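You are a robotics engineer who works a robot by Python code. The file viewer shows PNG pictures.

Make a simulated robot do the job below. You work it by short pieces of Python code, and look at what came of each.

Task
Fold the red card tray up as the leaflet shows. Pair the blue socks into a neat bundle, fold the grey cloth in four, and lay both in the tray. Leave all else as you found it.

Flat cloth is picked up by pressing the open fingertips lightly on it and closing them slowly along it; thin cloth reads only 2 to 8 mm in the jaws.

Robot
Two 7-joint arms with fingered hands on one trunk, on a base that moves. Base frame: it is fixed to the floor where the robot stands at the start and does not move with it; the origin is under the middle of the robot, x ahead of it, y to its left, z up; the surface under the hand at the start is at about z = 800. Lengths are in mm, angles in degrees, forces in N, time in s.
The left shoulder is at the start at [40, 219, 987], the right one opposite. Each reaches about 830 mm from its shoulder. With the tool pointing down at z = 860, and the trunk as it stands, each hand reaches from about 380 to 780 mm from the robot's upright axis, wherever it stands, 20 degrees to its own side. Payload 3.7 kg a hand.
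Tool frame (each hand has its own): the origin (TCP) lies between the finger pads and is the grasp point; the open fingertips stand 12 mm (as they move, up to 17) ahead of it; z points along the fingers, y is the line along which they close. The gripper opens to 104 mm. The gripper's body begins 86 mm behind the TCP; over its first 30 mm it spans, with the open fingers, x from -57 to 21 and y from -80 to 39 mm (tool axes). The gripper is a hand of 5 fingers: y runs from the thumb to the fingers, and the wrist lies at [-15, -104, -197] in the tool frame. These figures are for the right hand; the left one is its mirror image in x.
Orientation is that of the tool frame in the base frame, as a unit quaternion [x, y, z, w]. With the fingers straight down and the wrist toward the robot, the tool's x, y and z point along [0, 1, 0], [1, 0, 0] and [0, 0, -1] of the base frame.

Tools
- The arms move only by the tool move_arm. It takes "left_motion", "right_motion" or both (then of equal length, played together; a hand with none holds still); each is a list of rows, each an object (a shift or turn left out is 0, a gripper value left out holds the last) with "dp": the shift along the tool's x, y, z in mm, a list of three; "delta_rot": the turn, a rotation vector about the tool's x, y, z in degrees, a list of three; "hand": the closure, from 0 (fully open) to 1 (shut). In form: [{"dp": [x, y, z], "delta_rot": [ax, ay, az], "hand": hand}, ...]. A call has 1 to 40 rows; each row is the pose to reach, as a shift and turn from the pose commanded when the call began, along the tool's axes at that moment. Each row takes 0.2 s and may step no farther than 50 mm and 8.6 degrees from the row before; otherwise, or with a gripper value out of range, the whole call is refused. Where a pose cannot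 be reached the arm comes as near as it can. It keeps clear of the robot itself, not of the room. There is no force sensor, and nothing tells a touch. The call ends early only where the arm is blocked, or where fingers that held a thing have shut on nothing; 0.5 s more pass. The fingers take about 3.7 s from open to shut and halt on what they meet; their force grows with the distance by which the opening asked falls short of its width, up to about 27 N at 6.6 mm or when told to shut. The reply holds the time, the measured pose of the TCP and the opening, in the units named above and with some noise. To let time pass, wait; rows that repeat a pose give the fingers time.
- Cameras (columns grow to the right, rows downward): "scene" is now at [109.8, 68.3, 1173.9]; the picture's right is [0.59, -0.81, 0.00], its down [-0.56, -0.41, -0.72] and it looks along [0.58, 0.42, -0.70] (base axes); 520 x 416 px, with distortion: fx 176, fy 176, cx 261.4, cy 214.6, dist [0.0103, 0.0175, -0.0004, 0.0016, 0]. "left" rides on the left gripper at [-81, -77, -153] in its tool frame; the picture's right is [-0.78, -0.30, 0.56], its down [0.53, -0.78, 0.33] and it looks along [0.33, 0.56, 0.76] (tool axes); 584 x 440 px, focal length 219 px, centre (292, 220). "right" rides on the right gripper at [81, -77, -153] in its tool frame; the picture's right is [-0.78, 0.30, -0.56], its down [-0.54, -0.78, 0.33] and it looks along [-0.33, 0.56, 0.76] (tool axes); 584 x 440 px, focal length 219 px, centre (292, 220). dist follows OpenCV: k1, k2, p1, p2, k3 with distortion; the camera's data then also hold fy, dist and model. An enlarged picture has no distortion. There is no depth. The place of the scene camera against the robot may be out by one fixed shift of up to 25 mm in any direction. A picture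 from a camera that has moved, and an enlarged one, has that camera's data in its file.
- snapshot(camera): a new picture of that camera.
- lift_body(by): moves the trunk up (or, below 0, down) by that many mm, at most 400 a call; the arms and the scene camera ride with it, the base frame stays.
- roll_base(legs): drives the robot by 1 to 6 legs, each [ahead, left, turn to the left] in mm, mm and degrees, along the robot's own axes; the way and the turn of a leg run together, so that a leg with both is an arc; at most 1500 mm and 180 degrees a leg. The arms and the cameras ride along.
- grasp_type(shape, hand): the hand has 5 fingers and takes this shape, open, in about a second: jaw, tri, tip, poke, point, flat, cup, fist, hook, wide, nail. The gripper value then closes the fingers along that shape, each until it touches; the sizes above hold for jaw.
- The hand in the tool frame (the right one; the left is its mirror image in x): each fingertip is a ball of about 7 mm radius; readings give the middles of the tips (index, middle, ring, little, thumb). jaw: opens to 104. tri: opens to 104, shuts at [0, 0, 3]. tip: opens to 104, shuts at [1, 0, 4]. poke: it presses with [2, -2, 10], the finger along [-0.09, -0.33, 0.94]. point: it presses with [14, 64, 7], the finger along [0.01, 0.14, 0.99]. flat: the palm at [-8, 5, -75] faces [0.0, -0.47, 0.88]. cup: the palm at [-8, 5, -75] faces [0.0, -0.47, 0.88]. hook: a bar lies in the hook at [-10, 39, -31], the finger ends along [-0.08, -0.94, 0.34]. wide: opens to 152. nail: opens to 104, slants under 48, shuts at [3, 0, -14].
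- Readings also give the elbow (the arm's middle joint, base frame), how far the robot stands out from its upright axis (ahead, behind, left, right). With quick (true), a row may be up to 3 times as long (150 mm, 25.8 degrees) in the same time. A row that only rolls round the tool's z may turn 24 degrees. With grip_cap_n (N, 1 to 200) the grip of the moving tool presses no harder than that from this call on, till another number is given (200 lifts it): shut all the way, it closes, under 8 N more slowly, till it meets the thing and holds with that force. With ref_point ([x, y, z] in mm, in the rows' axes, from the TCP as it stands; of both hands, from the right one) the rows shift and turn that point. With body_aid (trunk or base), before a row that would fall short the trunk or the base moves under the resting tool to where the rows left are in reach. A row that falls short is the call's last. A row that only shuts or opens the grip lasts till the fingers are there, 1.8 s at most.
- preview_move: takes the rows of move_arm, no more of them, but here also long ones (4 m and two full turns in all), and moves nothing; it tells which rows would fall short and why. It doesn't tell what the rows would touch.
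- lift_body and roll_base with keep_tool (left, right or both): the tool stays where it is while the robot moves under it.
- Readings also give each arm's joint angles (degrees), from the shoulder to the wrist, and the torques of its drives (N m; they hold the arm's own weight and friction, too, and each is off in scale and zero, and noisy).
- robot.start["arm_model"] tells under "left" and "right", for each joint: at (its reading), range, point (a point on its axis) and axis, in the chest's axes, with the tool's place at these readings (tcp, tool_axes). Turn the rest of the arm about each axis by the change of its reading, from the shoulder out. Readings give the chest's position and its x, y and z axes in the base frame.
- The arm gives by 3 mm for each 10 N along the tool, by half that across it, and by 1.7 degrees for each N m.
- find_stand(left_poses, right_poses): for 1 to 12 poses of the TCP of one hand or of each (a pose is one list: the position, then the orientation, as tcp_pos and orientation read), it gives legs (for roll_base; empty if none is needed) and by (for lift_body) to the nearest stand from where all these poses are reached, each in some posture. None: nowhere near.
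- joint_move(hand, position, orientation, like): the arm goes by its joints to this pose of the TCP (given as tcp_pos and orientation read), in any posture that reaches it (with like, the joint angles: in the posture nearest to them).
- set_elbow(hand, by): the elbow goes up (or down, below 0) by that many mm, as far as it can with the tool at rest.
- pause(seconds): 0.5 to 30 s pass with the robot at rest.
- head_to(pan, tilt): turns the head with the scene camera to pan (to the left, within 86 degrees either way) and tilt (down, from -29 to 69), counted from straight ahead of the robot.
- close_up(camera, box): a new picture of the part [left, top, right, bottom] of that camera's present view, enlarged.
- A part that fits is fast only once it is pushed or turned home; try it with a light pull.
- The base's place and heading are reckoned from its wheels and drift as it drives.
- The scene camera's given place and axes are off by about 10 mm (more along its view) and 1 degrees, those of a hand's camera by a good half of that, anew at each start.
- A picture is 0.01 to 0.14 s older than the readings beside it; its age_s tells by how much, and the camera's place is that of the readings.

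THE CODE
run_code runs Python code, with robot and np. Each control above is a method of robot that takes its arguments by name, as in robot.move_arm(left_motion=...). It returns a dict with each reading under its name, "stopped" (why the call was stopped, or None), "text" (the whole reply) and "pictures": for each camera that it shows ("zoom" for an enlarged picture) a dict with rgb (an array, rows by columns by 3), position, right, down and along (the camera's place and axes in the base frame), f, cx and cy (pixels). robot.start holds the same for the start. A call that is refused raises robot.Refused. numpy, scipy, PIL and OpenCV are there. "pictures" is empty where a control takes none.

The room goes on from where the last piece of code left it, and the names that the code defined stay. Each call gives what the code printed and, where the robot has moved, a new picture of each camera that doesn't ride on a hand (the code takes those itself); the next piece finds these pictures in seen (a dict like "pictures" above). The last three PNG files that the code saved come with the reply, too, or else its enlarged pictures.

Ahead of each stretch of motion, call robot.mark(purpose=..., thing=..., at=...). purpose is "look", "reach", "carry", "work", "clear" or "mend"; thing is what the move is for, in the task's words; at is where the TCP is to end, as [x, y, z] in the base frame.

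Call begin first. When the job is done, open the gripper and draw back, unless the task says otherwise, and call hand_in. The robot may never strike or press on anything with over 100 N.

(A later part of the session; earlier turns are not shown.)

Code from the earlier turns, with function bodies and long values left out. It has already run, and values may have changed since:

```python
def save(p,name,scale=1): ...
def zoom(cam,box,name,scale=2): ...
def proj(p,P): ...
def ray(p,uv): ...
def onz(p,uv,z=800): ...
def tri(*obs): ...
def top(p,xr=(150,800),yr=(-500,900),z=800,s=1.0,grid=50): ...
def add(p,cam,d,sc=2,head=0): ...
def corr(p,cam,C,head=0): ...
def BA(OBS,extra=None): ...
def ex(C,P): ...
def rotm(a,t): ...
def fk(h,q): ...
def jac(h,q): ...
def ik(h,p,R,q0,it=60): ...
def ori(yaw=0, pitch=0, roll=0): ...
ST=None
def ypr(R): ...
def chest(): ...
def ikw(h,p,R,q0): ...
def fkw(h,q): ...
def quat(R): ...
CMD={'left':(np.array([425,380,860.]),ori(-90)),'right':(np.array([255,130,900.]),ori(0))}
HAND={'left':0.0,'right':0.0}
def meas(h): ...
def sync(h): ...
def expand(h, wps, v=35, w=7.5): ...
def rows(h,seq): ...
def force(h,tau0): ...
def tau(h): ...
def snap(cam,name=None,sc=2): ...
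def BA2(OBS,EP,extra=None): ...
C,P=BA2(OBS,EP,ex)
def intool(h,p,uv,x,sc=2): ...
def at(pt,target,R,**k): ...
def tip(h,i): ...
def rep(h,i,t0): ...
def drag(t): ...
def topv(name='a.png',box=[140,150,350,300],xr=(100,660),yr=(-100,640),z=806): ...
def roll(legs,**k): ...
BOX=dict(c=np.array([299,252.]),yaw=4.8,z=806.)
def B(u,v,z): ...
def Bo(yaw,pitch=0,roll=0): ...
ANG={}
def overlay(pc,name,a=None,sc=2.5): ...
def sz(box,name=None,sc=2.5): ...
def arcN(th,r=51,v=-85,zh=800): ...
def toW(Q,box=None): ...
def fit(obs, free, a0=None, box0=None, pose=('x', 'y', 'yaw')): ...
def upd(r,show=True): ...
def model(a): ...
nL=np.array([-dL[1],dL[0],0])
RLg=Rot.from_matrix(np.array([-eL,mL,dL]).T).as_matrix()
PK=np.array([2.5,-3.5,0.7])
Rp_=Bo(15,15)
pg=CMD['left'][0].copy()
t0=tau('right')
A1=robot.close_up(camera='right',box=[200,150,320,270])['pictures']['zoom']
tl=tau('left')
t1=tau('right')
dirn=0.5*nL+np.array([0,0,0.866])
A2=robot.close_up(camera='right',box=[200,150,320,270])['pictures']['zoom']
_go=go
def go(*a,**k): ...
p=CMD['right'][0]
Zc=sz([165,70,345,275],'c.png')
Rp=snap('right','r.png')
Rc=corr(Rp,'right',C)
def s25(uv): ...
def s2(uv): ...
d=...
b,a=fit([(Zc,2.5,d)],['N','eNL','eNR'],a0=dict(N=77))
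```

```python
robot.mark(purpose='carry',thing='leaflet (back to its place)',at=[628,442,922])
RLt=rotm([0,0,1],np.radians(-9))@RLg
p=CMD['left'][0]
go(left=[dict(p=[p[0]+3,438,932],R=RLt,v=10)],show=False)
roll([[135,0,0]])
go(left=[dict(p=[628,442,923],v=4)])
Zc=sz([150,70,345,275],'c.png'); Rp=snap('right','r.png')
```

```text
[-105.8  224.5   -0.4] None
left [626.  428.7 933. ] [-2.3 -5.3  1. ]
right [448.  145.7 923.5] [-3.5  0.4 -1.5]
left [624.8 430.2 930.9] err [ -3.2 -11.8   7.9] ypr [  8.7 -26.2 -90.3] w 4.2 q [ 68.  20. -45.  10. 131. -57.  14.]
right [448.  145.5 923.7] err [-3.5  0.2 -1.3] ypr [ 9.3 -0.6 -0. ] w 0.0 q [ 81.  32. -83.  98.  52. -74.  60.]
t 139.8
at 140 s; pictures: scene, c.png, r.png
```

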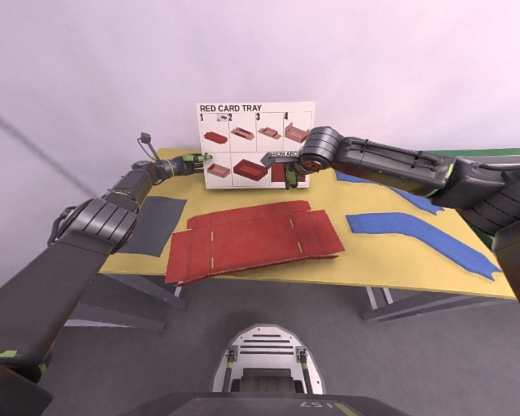

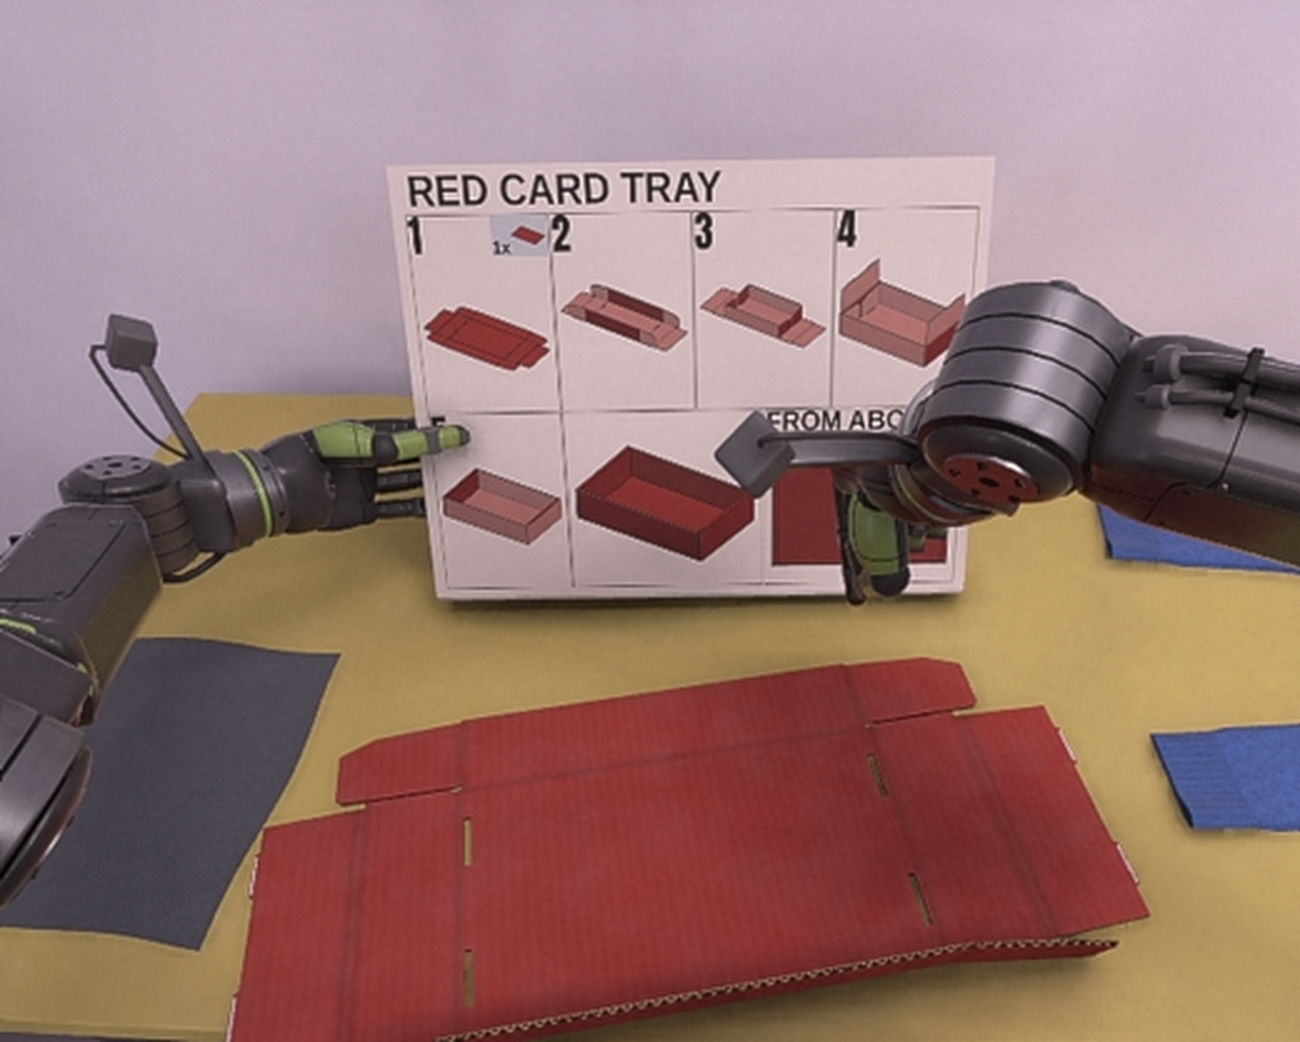

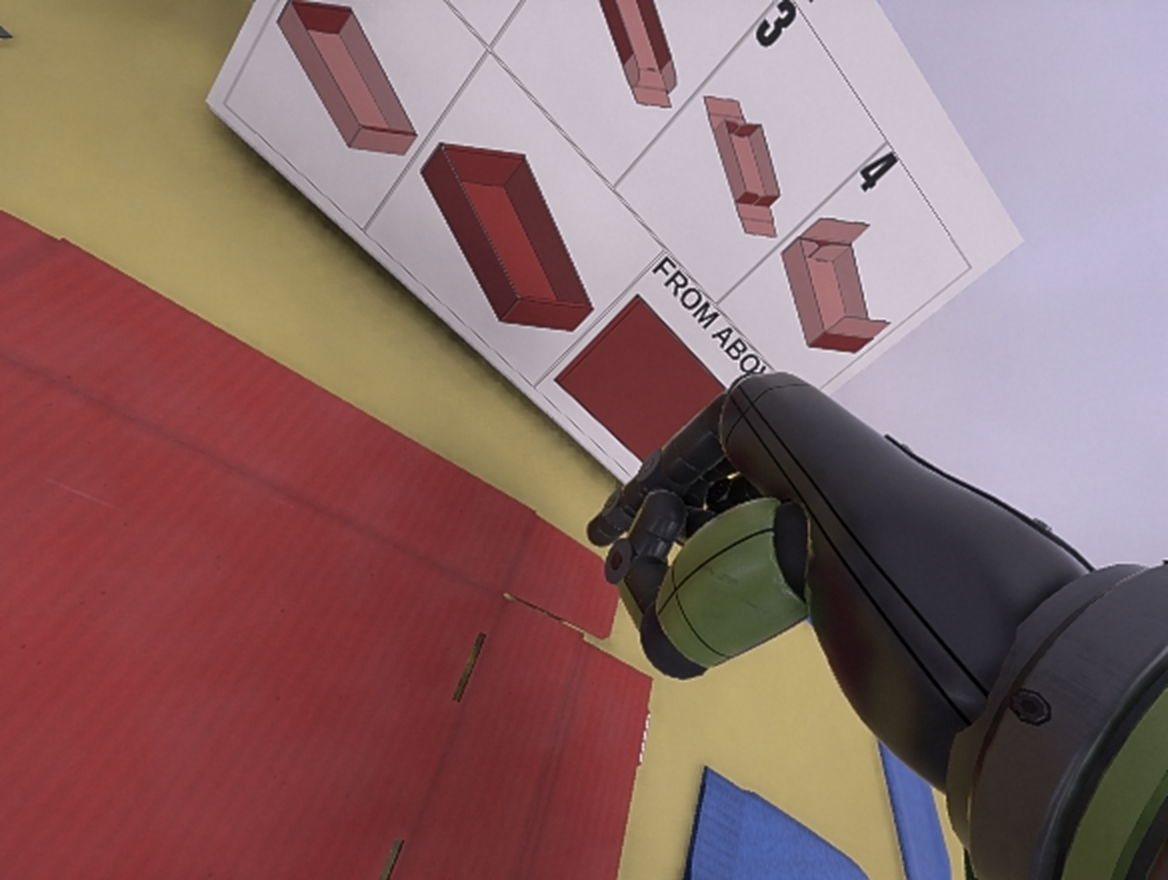

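```python
Rc=corr(Rp,'right',C)
bl=tri((Zc,s25((438,597))),(Rc,s2((206,101)))); tr=tri((Zc,s25((995,156))),(Rc,s2((1024,241))))
print('BL',bl,'TR',tr,'BR',[onz(Zc,s25((963,591)),z) for z in (808,815,822)])
print('cloth corner',onz(Zc,s25((199,949)),804),P['CL'])
```

```text
BL (array([557.7, 454.6, 826. ]), [0.4, 0.4]) TR (array([ 725.6,   34.1, 1068.5]), [0.4, 0.4]) BR [array([568.6,  33. , 808. ]), array([561.4,  35.6, 815. ]), array([554.2,  38.2, 822. ])]
cloth corner [272.  559.2 804. ] [269.8 558.2 804. ]
at 140 s; pictures: none, as the robot has not moved
```

```python
sync('left'); sync('right')
Rq=ori(5,35)
wl=[dict(p=[621,434,921],R=RLt,v=4)]
wr=[at(PK,[545,95,845],Rq,v=30),at(PK,[560,95,836],Rq,n=2),at(PK,[622,100,836],Rq,v=12)]
go(left=wl,right=wr)
Zc=sz([150,70,345,275],'c.png'); Rp=snap('right','r.png')
```

```text
left [621.7 430.3 928. ] err [ 0.7 -3.7  7. ] ypr [  8.2 -26.2 -90.2] w 4.2 q [ 68.  19. -44.  10. 130. -58.  13.]
right [487.3 124.  893.3] err [-137.4   26.3   54.7] ypr [ 8.  13.6 -0.4] w 0.0 q [ 74.  35. -85.  99.  30. -62.  68.]
t 140.7
at 141 s; pictures: scene, c.png, r.png
```

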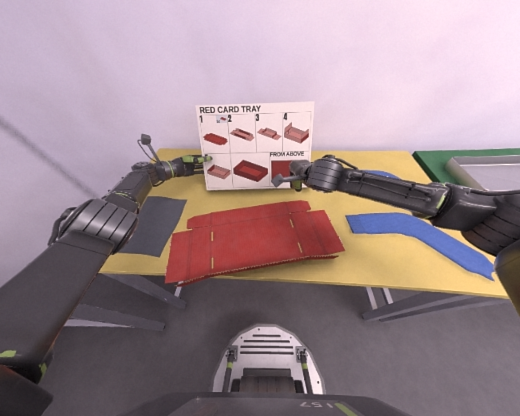

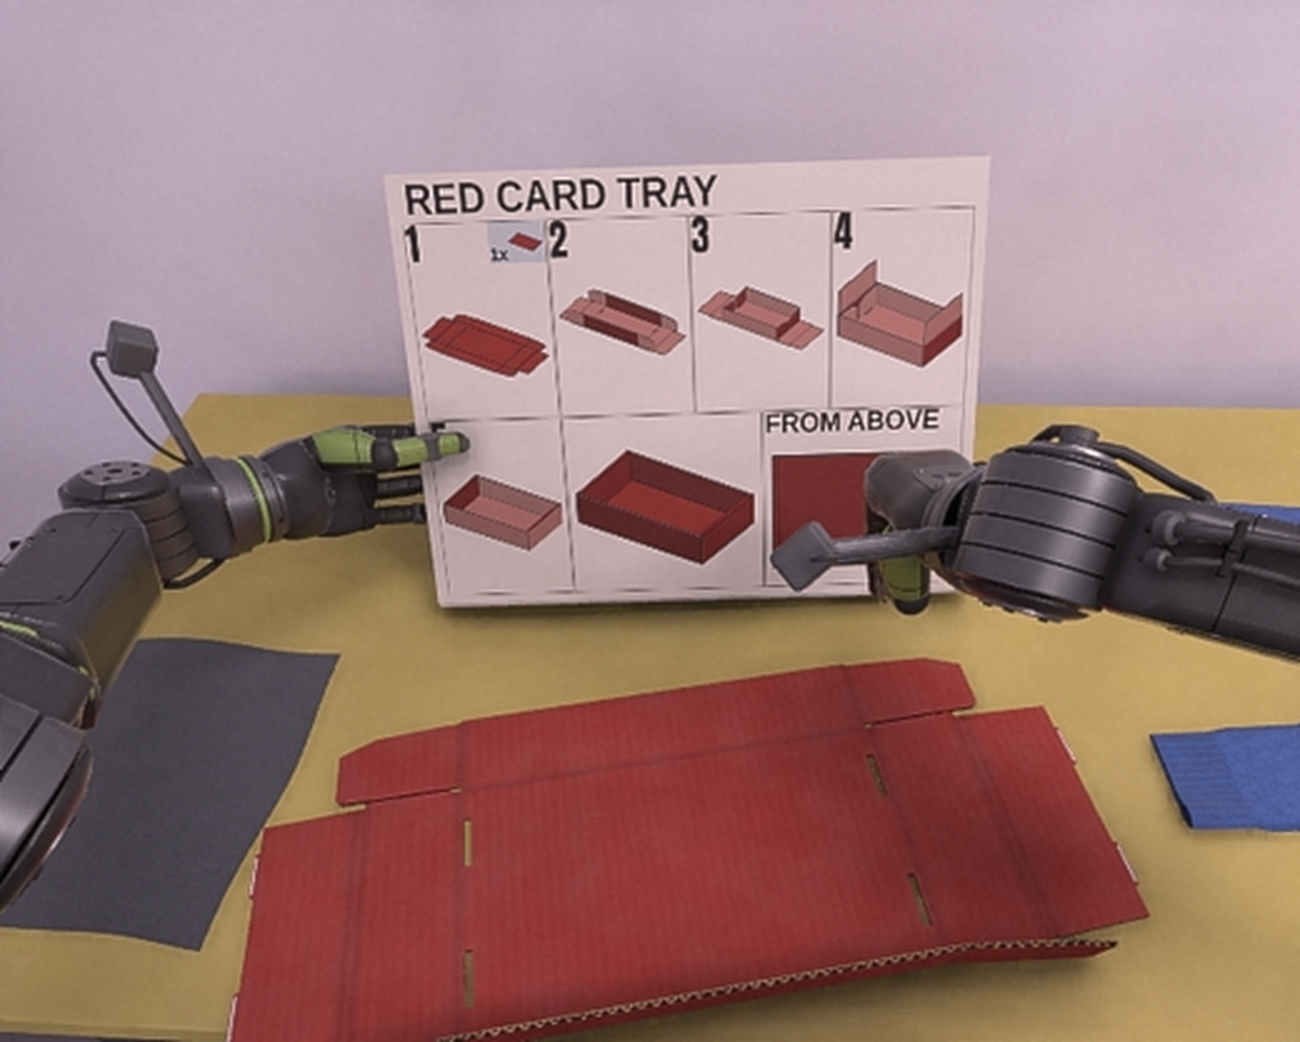

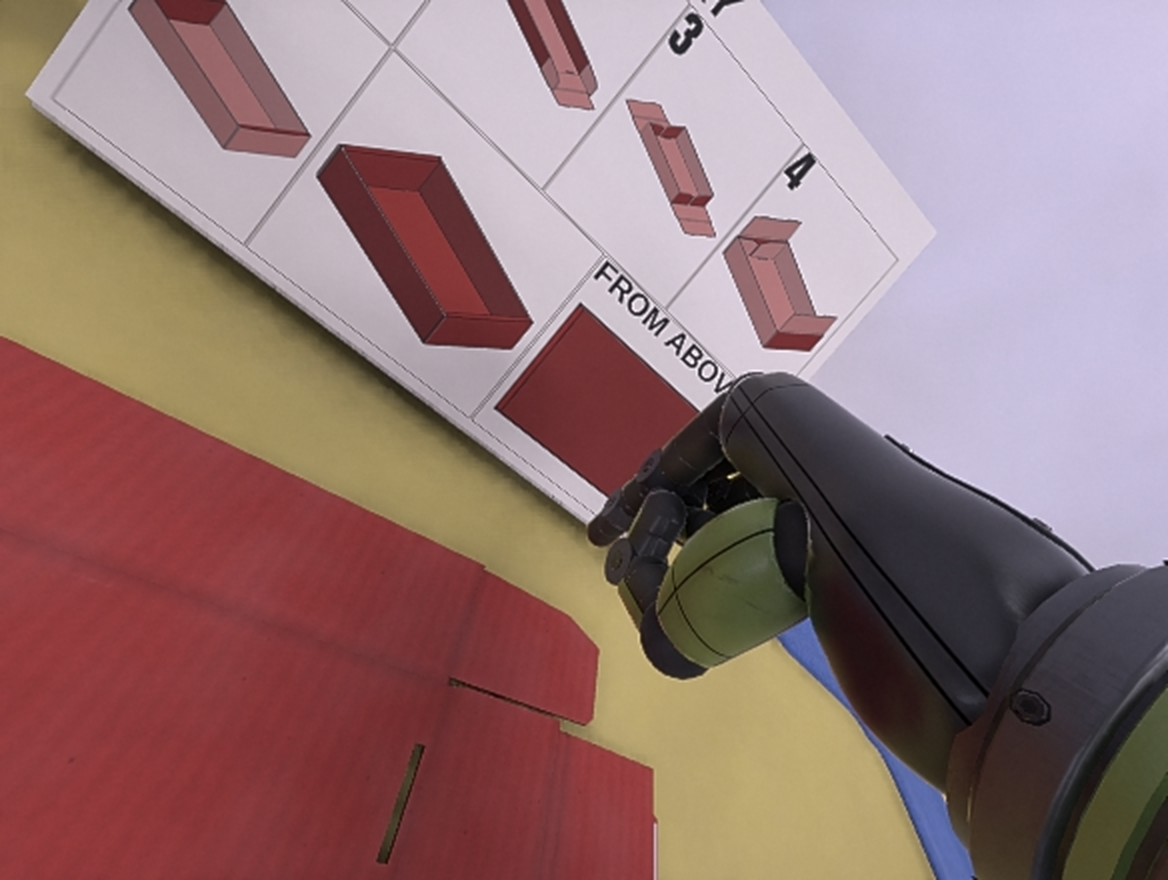

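```python
print([l for l in ST['text'].split('\n') if ':' not in l[:22] or 'short' in l])
def go(*a,**k):
    r=_go(*a,**k)
    if not k.get('preview') and (r.get('stopped') or 'short' in r['text']):
        print('!!',[l for l in r['text'].split('\n') if 'short' in l]); sync('left'); sync('right')
    return r
upd(robot.lift_body(by=-14),False); sync('left'); sync('right')
go(right=wr)
Zc=sz([150,70,345,275],'c.png'); Rp=snap('right','r.png')
```

```text
['left hand out of reach, approached as far as the arm can: row 2 (row 2: the arm is stretched; short by 5.0 mm and 1.0 degrees)', "left joints allow a turn about the tool's z of: [0.0, 0.0]", "right joints allow a turn about the tool's z of: [150.0, -40.0]", 'trunk travel left (down, up): [-389.0, 83.0]']
left [622.5 430.8 918.2] err [ 1.3  0.8 -0.3] ypr [  8.3 -26.1 -90.7] w 3.9 q [ 68.  19. -39.   8. 126. -59.  13.]
right [624.1  96.3 838.8] err [-0.6 -1.4  0.2] ypr [ 4.9 34.9 -0. ] w 0.0 q [ 65.  25. -83.  66.  -6. -36.  87.]
t 144.2
at 144 s; pictures: scene, c.png, r.png
```

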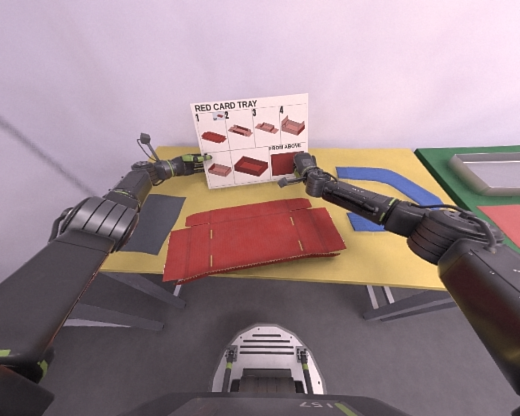

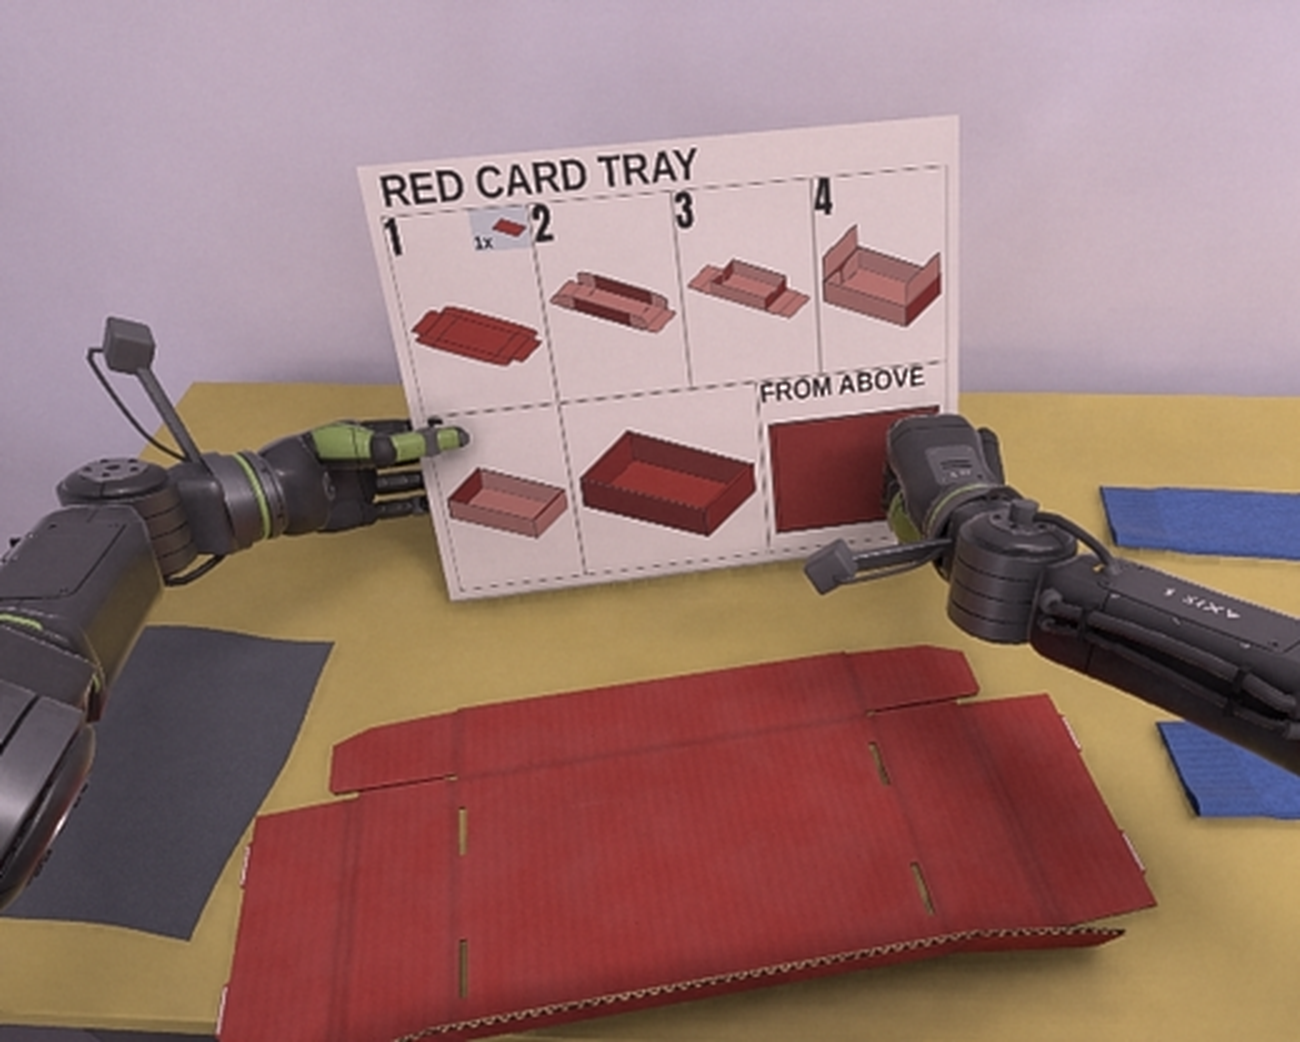

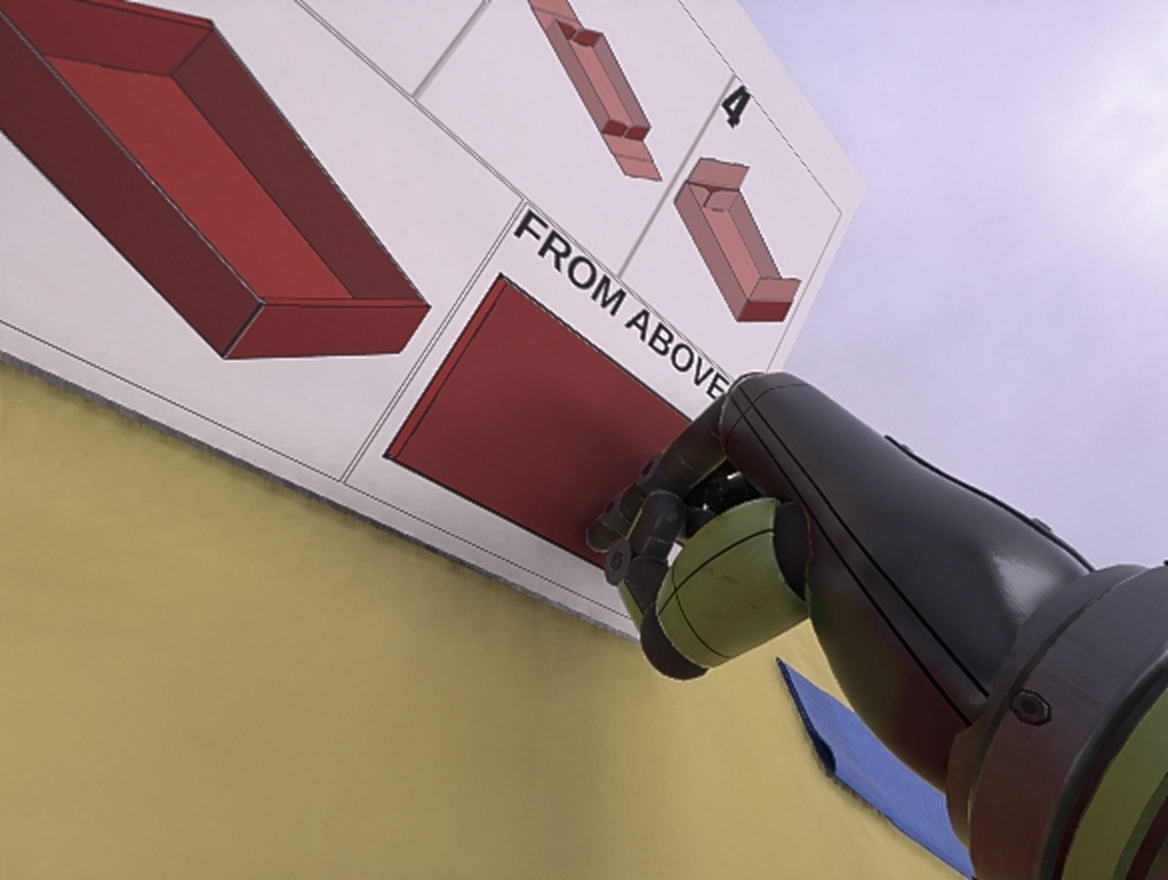

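```python
print('BL',onz(Zc,s25((450,600)),806),'was',P['LBL'],'TR',tri((Zc,s25((959,115))),(corr(Rp,'right',C),s2((867,186)))))
robot.mark(purpose='clear',thing='leaflet',at=[400,450,930])
p=CMD['left'][0]
wl=[dict(p=p+[-1,0,0],g=0.3),dict(p=p+[-20,20,8],n=2),dict(p=p+[-38,55,14],n=2),dict(p=p+[-130,75,20],v=35)]
wr=[dict(p=[590,100,850],n=2),dict(p=[520,190,905],R=Bo(0,0),v=30)]
go(left=wl,right=wr)
r=upd(robot.grasp_type(shape='hook',hand='right'),False); HAND['right']=0; print(r['right_fingertips'])
roll([[-125,0,0]]); sync('left'); sync('right')
Zc=sz([150,70,345,275],'c.png'); Rp=snap('right','r.png')
```

```text
BL [560.1 447.2 806. ] was [568.1 463.2 804.8] TR (array([ 771.1,   53.3, 1065.5]), [1.2, 1.2])
left [489.9 504.2 936.1] err [-1.3 -0.8 -2.4] ypr [  8.2 -26.6 -90.1] w 105.3 q [ 39.  56. -40.  72. 135. -43.  33.]
right [521.  190.  904.4] err [ 1.   0.  -0.6] ypr [ 9.1 -0.1  0.1] w 0.0 q [ 83.  18. -85.  74.  54. -66.  53.]
t 146.4
[[7.1, 34.7, -13.9], [-9.9, 39.9, -8.1], [-28.6, 32.6, -14.8], [-46.9, 23.8, -29.0], [49.2, 50.0, -43.0]]
[-232.8  223.9   -0.2] None
left [366.3 505.3 936.5] [ 3.  -1.2 -2. ]
right [397.3 190.9 904.4] [ 4.1 -0.7 -0.6]
at 150 s; pictures: scene, c.png, r.png
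```

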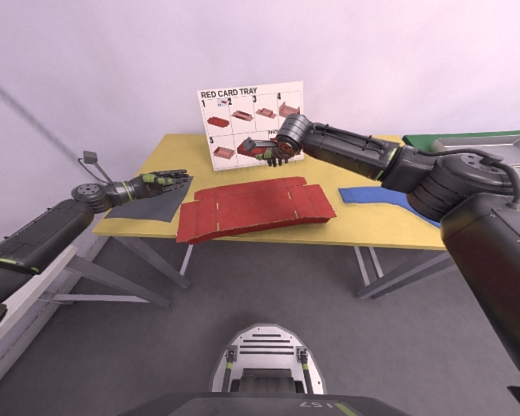

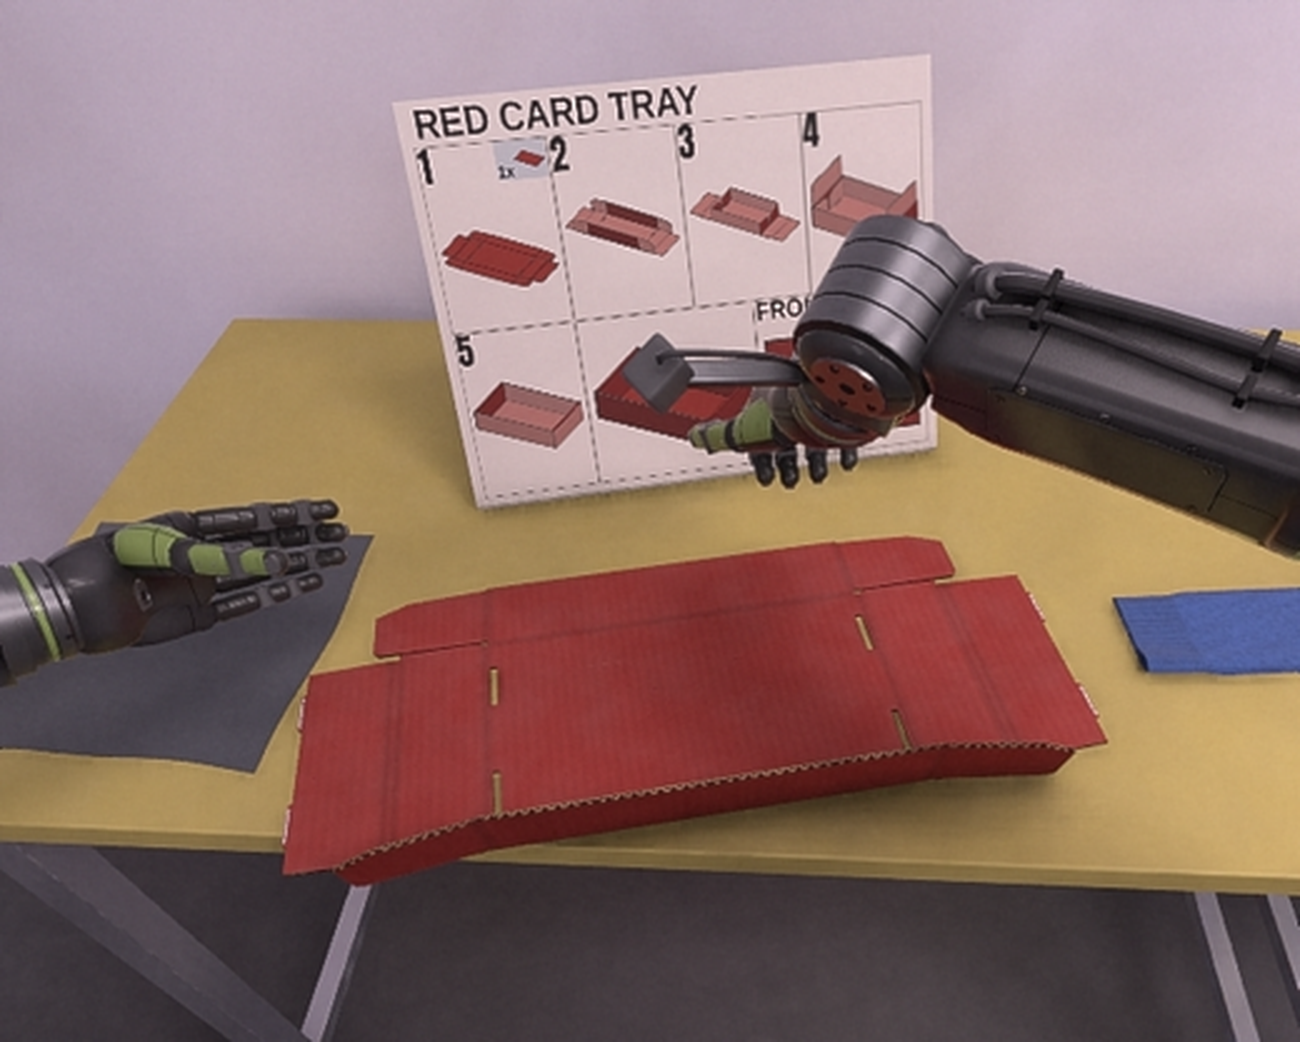

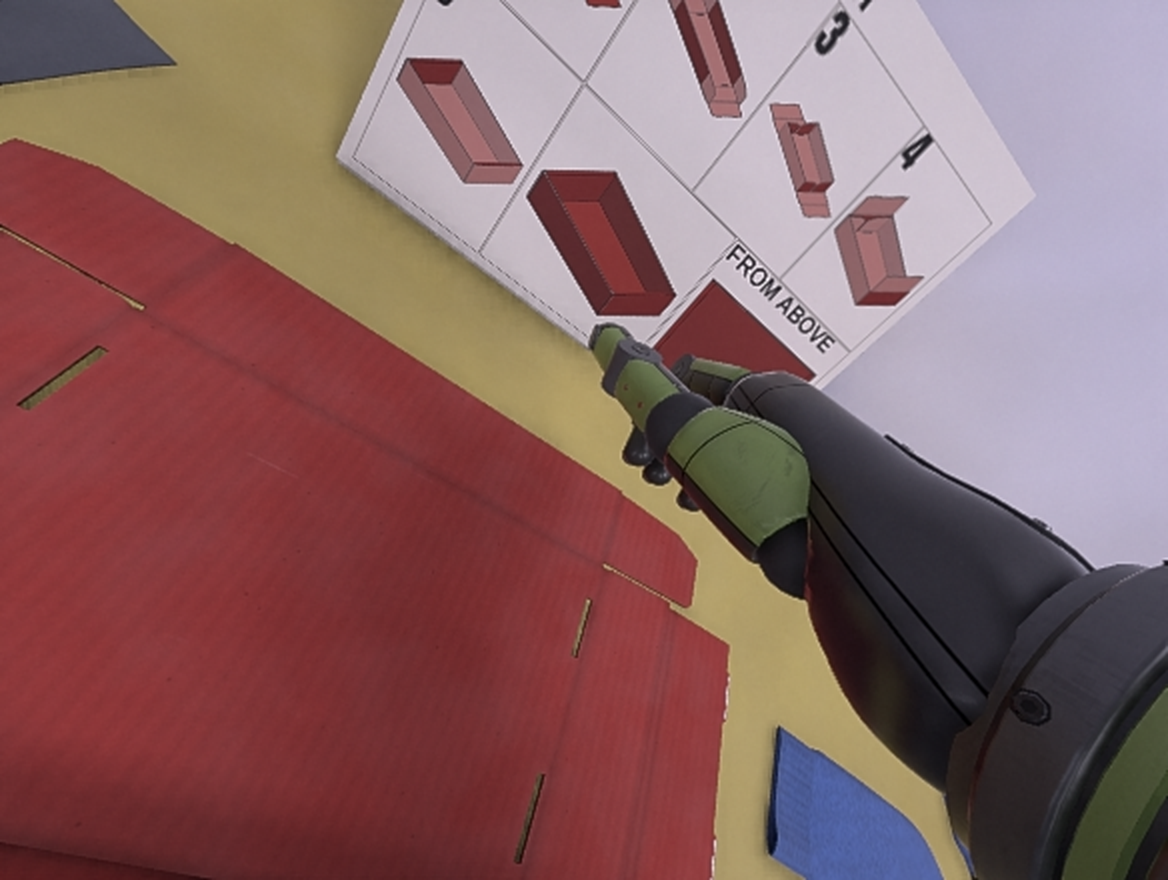

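```python
d={('slotLn',0):(501,773),('slotLf',1):(498,669),('slotLf',0):(497,704),('slotRf',1):(855,616),('slotRf',0):(866,649),('iL',2):(310,676),('iL',3):(283,873),('iR',2):(1016,575),('iR',3):(1107,741),('eFL',3):(376,619),('eFR',3):(941,541),('N',2):(476,820),('eNL',3):(334,869),('eNR',3):(1077,749)}
b,a=fit([(Zc,2.5,d)],['N','eNL','eNR']); BOX.update(b); ANG.update(a)
HK=np.array(ST['right_fingertips'])[:4]
def Bx(box,u,v,z): return np.r_[box['c']+rotm([0,0,1],np.radians(box['yaw']))[:2,:2]@[u,v],z]
def pinchN(box,phi,r=45,v=30,zh=807,N=75.5,dz=0):
    t=np.radians(N-phi); R=ori(box['yaw'],90-N+phi)
    return at(np.array([0,0,3.]),Bx(box,-92-r*np.cos(t),v,zh+r*np.sin(t)+dz),R)
BOX2=dict(c=np.array([304,250.]),yaw=-1.0,z=806.)
def mixb(t): return dict(c=BOX['c']+(BOX2['c']-BOX['c'])*t,yaw=BOX['yaw']+(BOX2['yaw']-BOX['yaw'])*t,z=806.)
wl1=[dict(**pinchN(BOX,0,r=115),g=0.62,v=45),pinchN(BOX,0,r=45)|dict(v=20)]
wl2=[pinchN(mixb(t),22*t,dz=-2*t) for t in np.linspace(0.125,1,8)]
def hookF(box,th,R,r=49,v=-85,zh=800.5):
    Rb=rotm([0,0,1],-np.radians(box['yaw']))@R; T=HK@Rb.T; t=np.radians(th)
    er=np.array([np.cos(t),0,np.sin(t)]); no=np.array([np.sin(t),0,-np.cos(t)])
    dn=T@no; w=np.exp(-(dn-dn.min())/2.5); w/=w.sum()
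    q=np.array([92,0,zh])+er*(r-w@(T@er))+no*(8.5-dn.min()); q[1]=v-T[:,1].mean()
    return dict(p=Bx(box,*q),R=R)
Rh=ori(BOX2['yaw']+11,-3,14)
T=HK@(rotm([0,0,1],-np.radians(BOX2['yaw']))@Rh).T; print(T)
def hookAt(u,z): return dict(p=Bx(BOX2,u-T[:,0].min(),-85-T[:,1].mean(),z-T[:,2].min()),R=Rh)
wr1=[hookAt(180,875),hookAt(178,809)|dict(v=20),hookAt(138,809)|dict(v=12)]
go(left=wl1+wl2,right=wr1+[hookF(BOX2,th,Rh) for th in (30,60,90,120,150)],preview=True)
```

```text
rms px 2.06 {'c': [320.2, 252.5], 'yaw': 9.6, 'z': 806.0} {'N': 75.5, 'eNL': -6.5, 'eNR': -7.3, 'leaf': 0.0}
[[ 33.2   9.7  16.7]
 [ 38.8  -4.7   5.6]
 [ 36.9 -25.    5.7]
 [ 32.  -47.1  16.7]]
every row is in reach
left fingertips at the last pose, as now bent (base frame): [[234.0, 275.0, 877.0], [235.0, 292.0, 876.0], [233.0, 308.0, 880.0], [220.0, 324.0, 894.0], [136.0, 283.0, 806.0]]
right fingertips at the last pose, as now bent (base frame): [[353.0, 191.0, 843.0], [359.0, 176.0, 832.0], [356.0, 156.0, 832.0], [350.0, 134.0, 843.0], [363.0, 227.0, 877.0]]
at 150 s; pictures: scene
```

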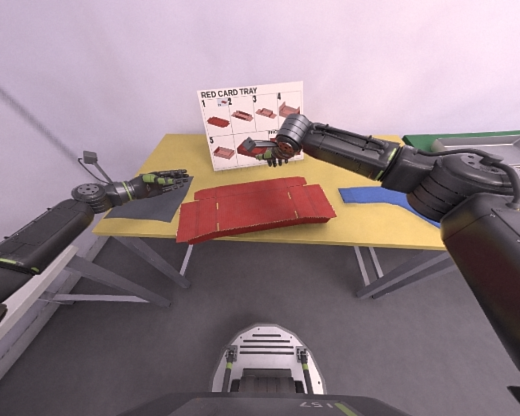

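```python
robot.mark(purpose='reach',thing='near long wall of the red card tray',at=wl1[-1]['p'].tolist())
go(left=wl1,right=[wr1[0]|dict(n=10)])
tl=tau('left'); Lp=snap('left','l.png')
```

```text
left [213.5 264.1 853.5] err [ 0.9 -0.7  0. ] ypr [ 9.8 14.5  0.3] w 57.6 q [  72.   22.  -97.  121.   20. -105.  105.]
right [451.3 179.9 869. ] err [ 0.5  0.7 -0.4] ypr [ 9.9 -3.1 13.9] w 39.9 q [ 77.  13. -77.  49.  70. -53.  31.]
t 154.5
at 155 s; pictures: scene, l.png
```

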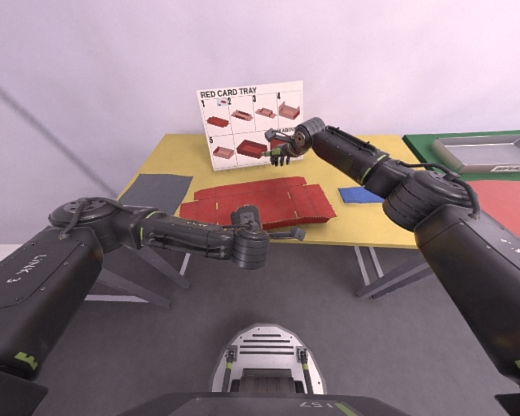

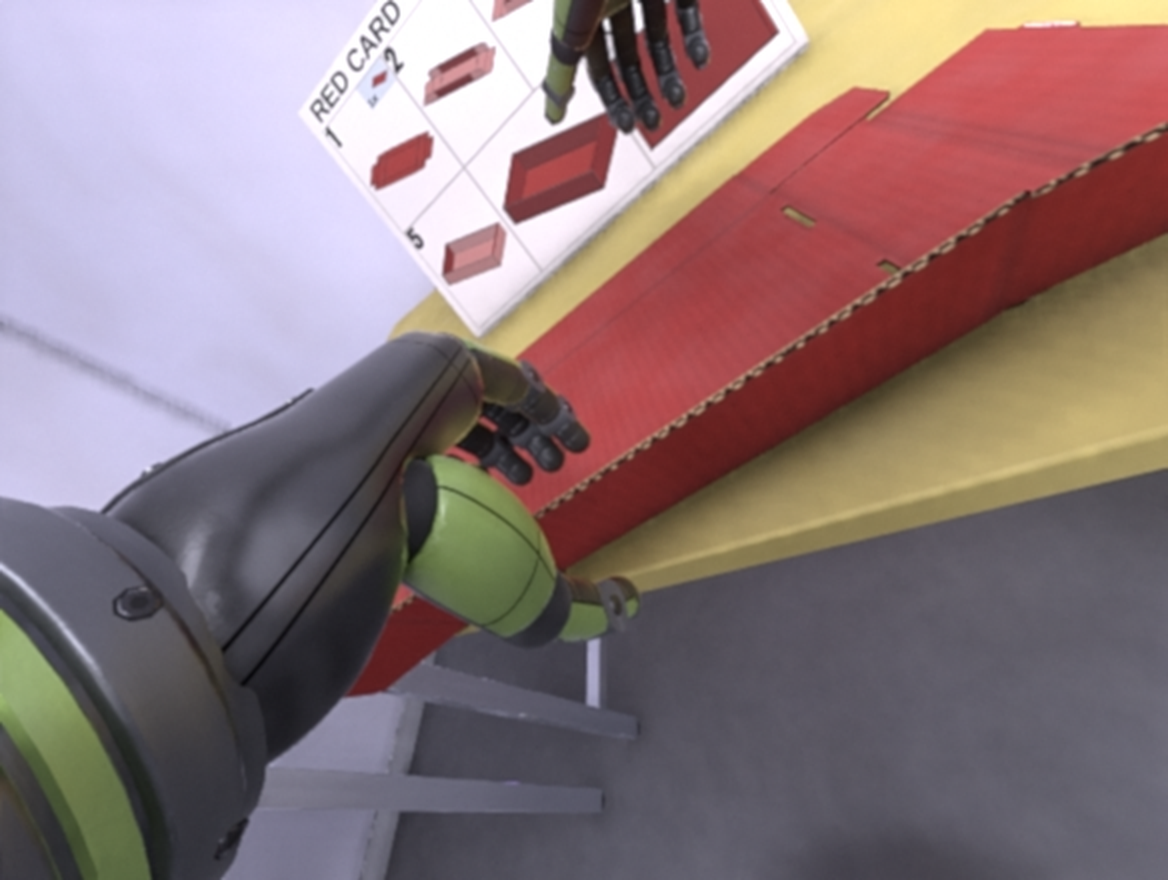

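```python
robot.mark(purpose='work',thing='red card tray (tip it to free the far wall)',at=wl2[-1]['p'].tolist())
go(left=[dict(g=1.0),dict(n=2)],show=False); print(ST['left_width']); rep('left',4,tl)
go(left=wl2); rep('left',4,tl)
Zc=sz([165,110,345,275],'a.png'); Rp=snap('right','r.png'); Lp=snap('left','l.png')
```

```text
0.0
e [ 0.6  0.1 -0.2] F [-0.4 -0.   1.2] tip [207.4 262.8 849.3] [-7.   5.5  4.  -1.1 -6.9  2.3] ypr [ 9.6 14.5  0.4]
left [184.4 281.4 845.4] err [ 0.4 -0.7  1.8] ypr [-1.1 36.7  0.1] w 0.0 q [  70.   25. -119.  130.  -16. -108.  111.]
right [451.  179.6 869.3] err [ 0.2  0.4 -0.1] ypr [ 9.9 -3.  13.9] w 39.9 q [ 77.  13. -77.  49.  70. -53.  31.]
t 159.7
e [ 0.4 -0.7  1.8] F [ 4.4 -3.   2.3] tip [179.6 281.6 839.6] [-3.6  6.5  3.8  0.1 -7.3  1.8] ypr [-1.1 36.7  0.1]
at 160 s; pictures: scene, a.png, r.png, l.png
```

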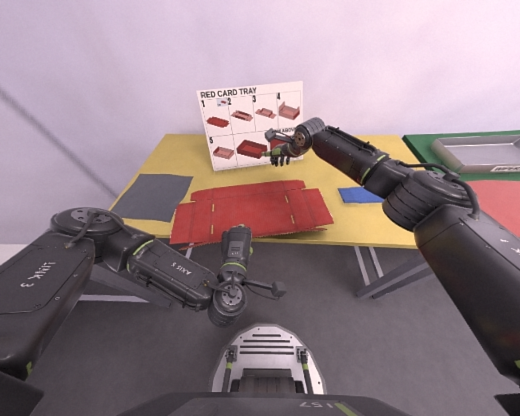

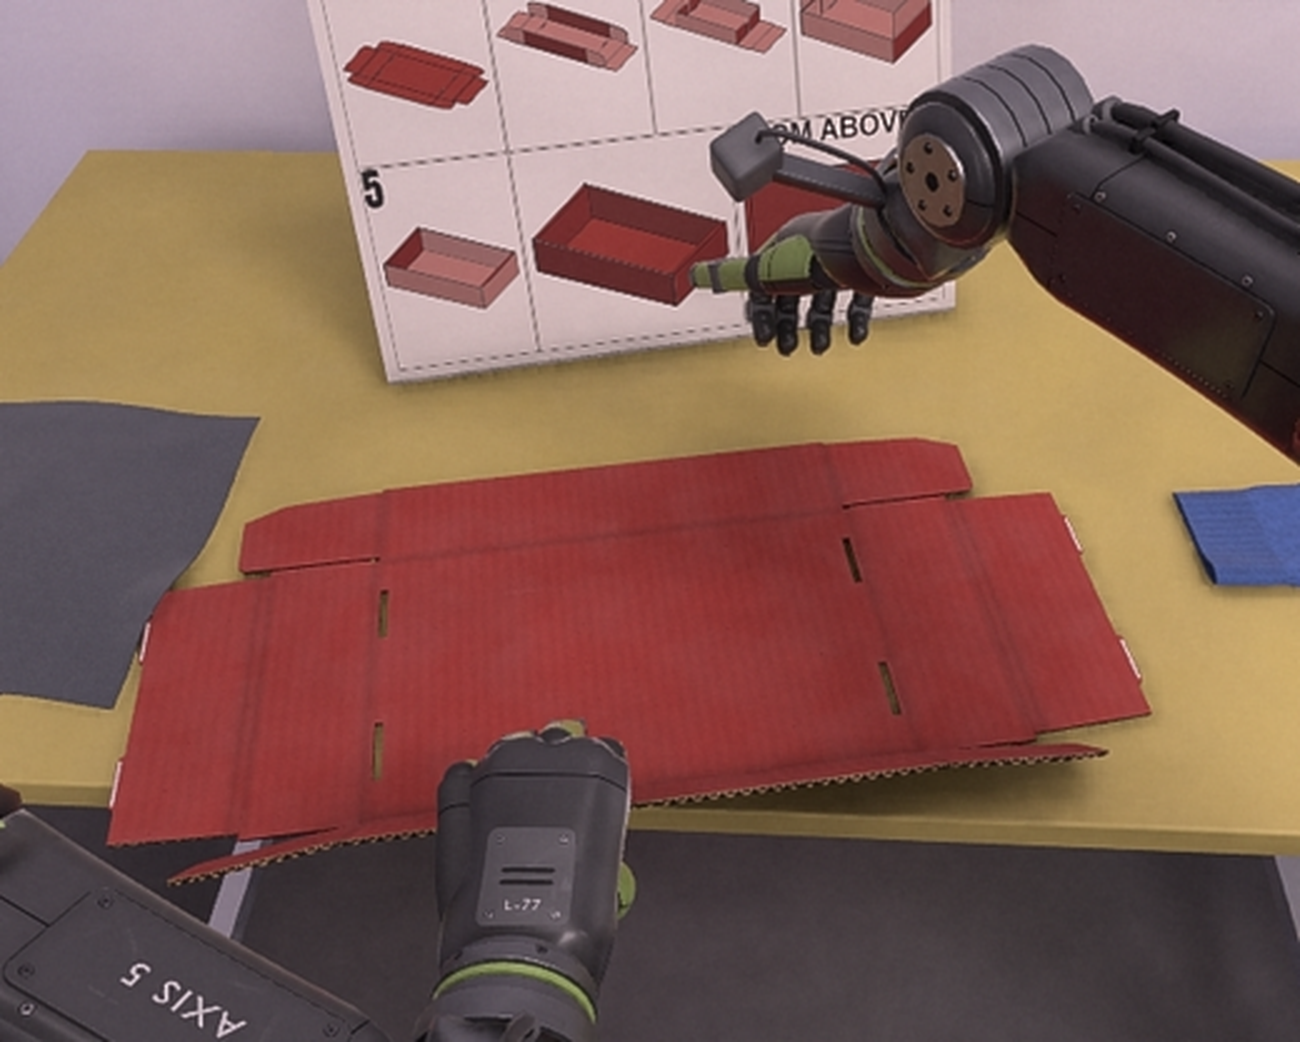

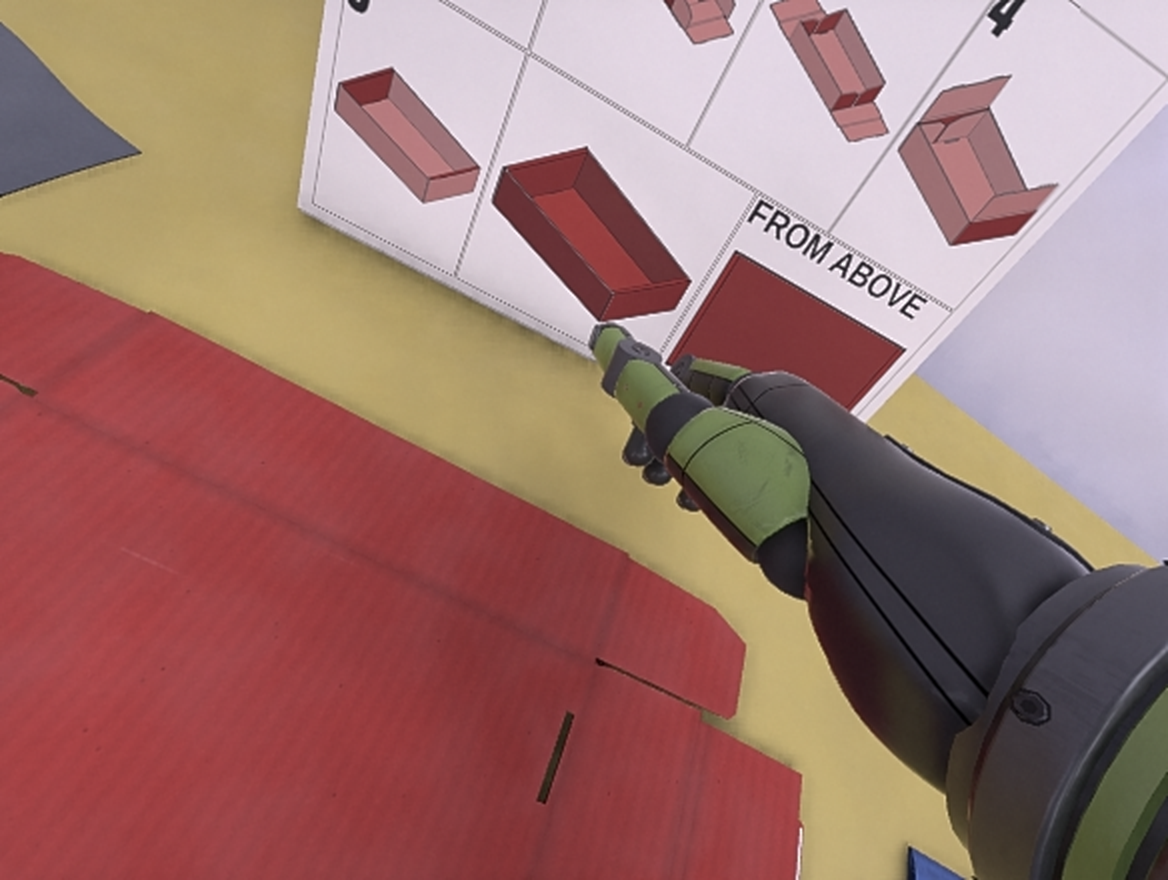

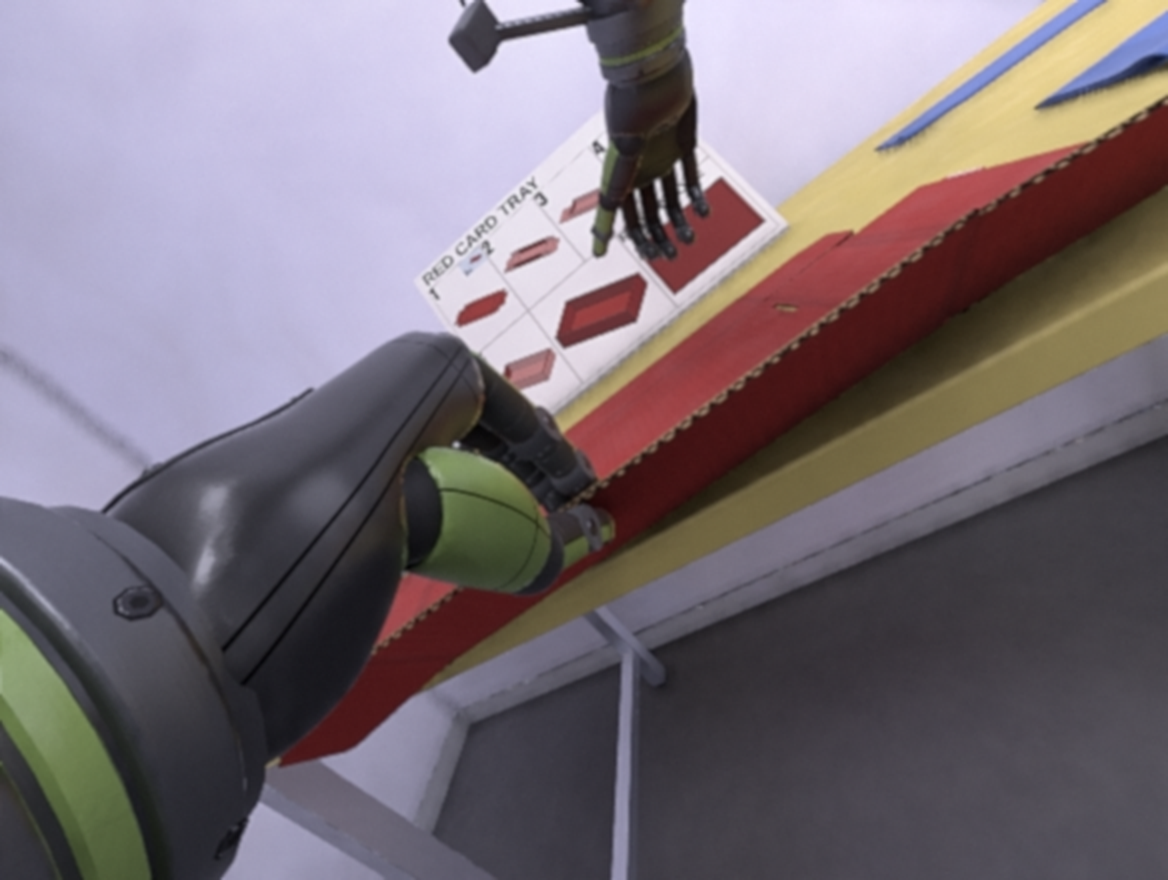

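```python
Rc=corr(Rp,'right',C)
d={('slotLn',0):(383,722),('slotLn',1):(381,780),('slotLf',1):(389,590),('slotLf',0):(387,636),('slotRf',1):(842,538),('slotRf',0):(854,582),('slotRn',0):(878,662),('slotRn',1):(893,713),('iL',2):(169,591),('iL',3):(108,843),('iR',2):(1050,492),('iR',3):(1151,713),('eFL',3):(246,523),('eFR',3):(959,445),('eNL',3):(168,882),('eNR',3):(1109,753),('F',2):(384,490),('F',3):(829,443)}
dr={('F',2):(150,311),('F',3):(629,552),('eFR',3):(745,645),('iR',2):(801,773),('slotRf',1):(566,711),('slotRf',0):(537,800)}
b,a=fit([(Zc,2.5,d),(Rc,2,dr)],['N','F'],pose=('x','y','yaw','z','tilt','roll'))
print(toW(model(a)['F'],b),toW(model(a)['floor'],b))
```

```text
rms px 2.98 {'c': [305.3, 267.5], 'yaw': 7.0, 'z': 804.6, 'tilt': -0.4, 'roll': 0.0} {'N': 53.0, 'eNL': -6.5, 'eNR': -7.3, 'leaf': 0.0, 'F': 0.4}
[[414.4 133.7 805.1]
 [378.9 423.6 805.2]
 [441.4 431.2 806.1]
 [476.9 141.4 806. ]] [[232.  108.9 803.9]
 [414.7 131.3 805.1]
 [378.6 426.1 805.2]
 [196.  403.7 804. ]]
at 160 s; pictures: none, as the robot has not moved
```

```python
BOX.update(c=np.array([305.3,267.5]),yaw=7.0,z=805.,tilt=0,roll=0)
P3=np.array([0,0,3.]); pin=CMD['left'][0]+CMD['left'][1]@P3; print(pin)
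w1=[at(P3,[178,279,850],ori(0,22),n=2),at(P3,[153,276,851],ori(0,14),v=8)]
w2=[at(P3,[147,276,841],ori(0,24),n=4)]
go(left=w1+w2,preview=True)
robot.mark(purpose='work',thing='red card tray (tip it to free the far wall)',at=[147,276,844])
go(left=w1+w2); rep('left',4,tl)
Zc=sz([165,110,345,275],'a.png'); Rp=snap('right','r.png')
```

```text
[185.8 282.1 841.2]
every row is in reach
left fingertips at the last pose, as now bent (base frame): [[153.0, 272.0, 842.0], [151.0, 287.0, 842.0], [148.0, 304.0, 845.0], [143.0, 319.0, 855.0], [141.0, 276.0, 839.0]]
left [146.1 276.1 843.9] err [0.3 0.1 0.2] ypr [-0.  24.   0.2] w 0.0 q [  70.   24. -112.  135.   -1. -110.  110.]
right [451.  179.8 869.3] err [ 0.2  0.6 -0.1] ypr [ 9.9 -3.1 13.9] w 39.9 q [ 77.  13. -77.  49.  70. -53.  31.]
t 162.0
e [0.3 0.1 0.2] F [ 1.8 -0.8  2. ] tip [140.2 276.2 839.3] [-5.7  5.7  3.3  0.1 -7.3  1.8] ypr [-0.  24.   0.2]
at 162 s; pictures: scene, a.png, r.png
```

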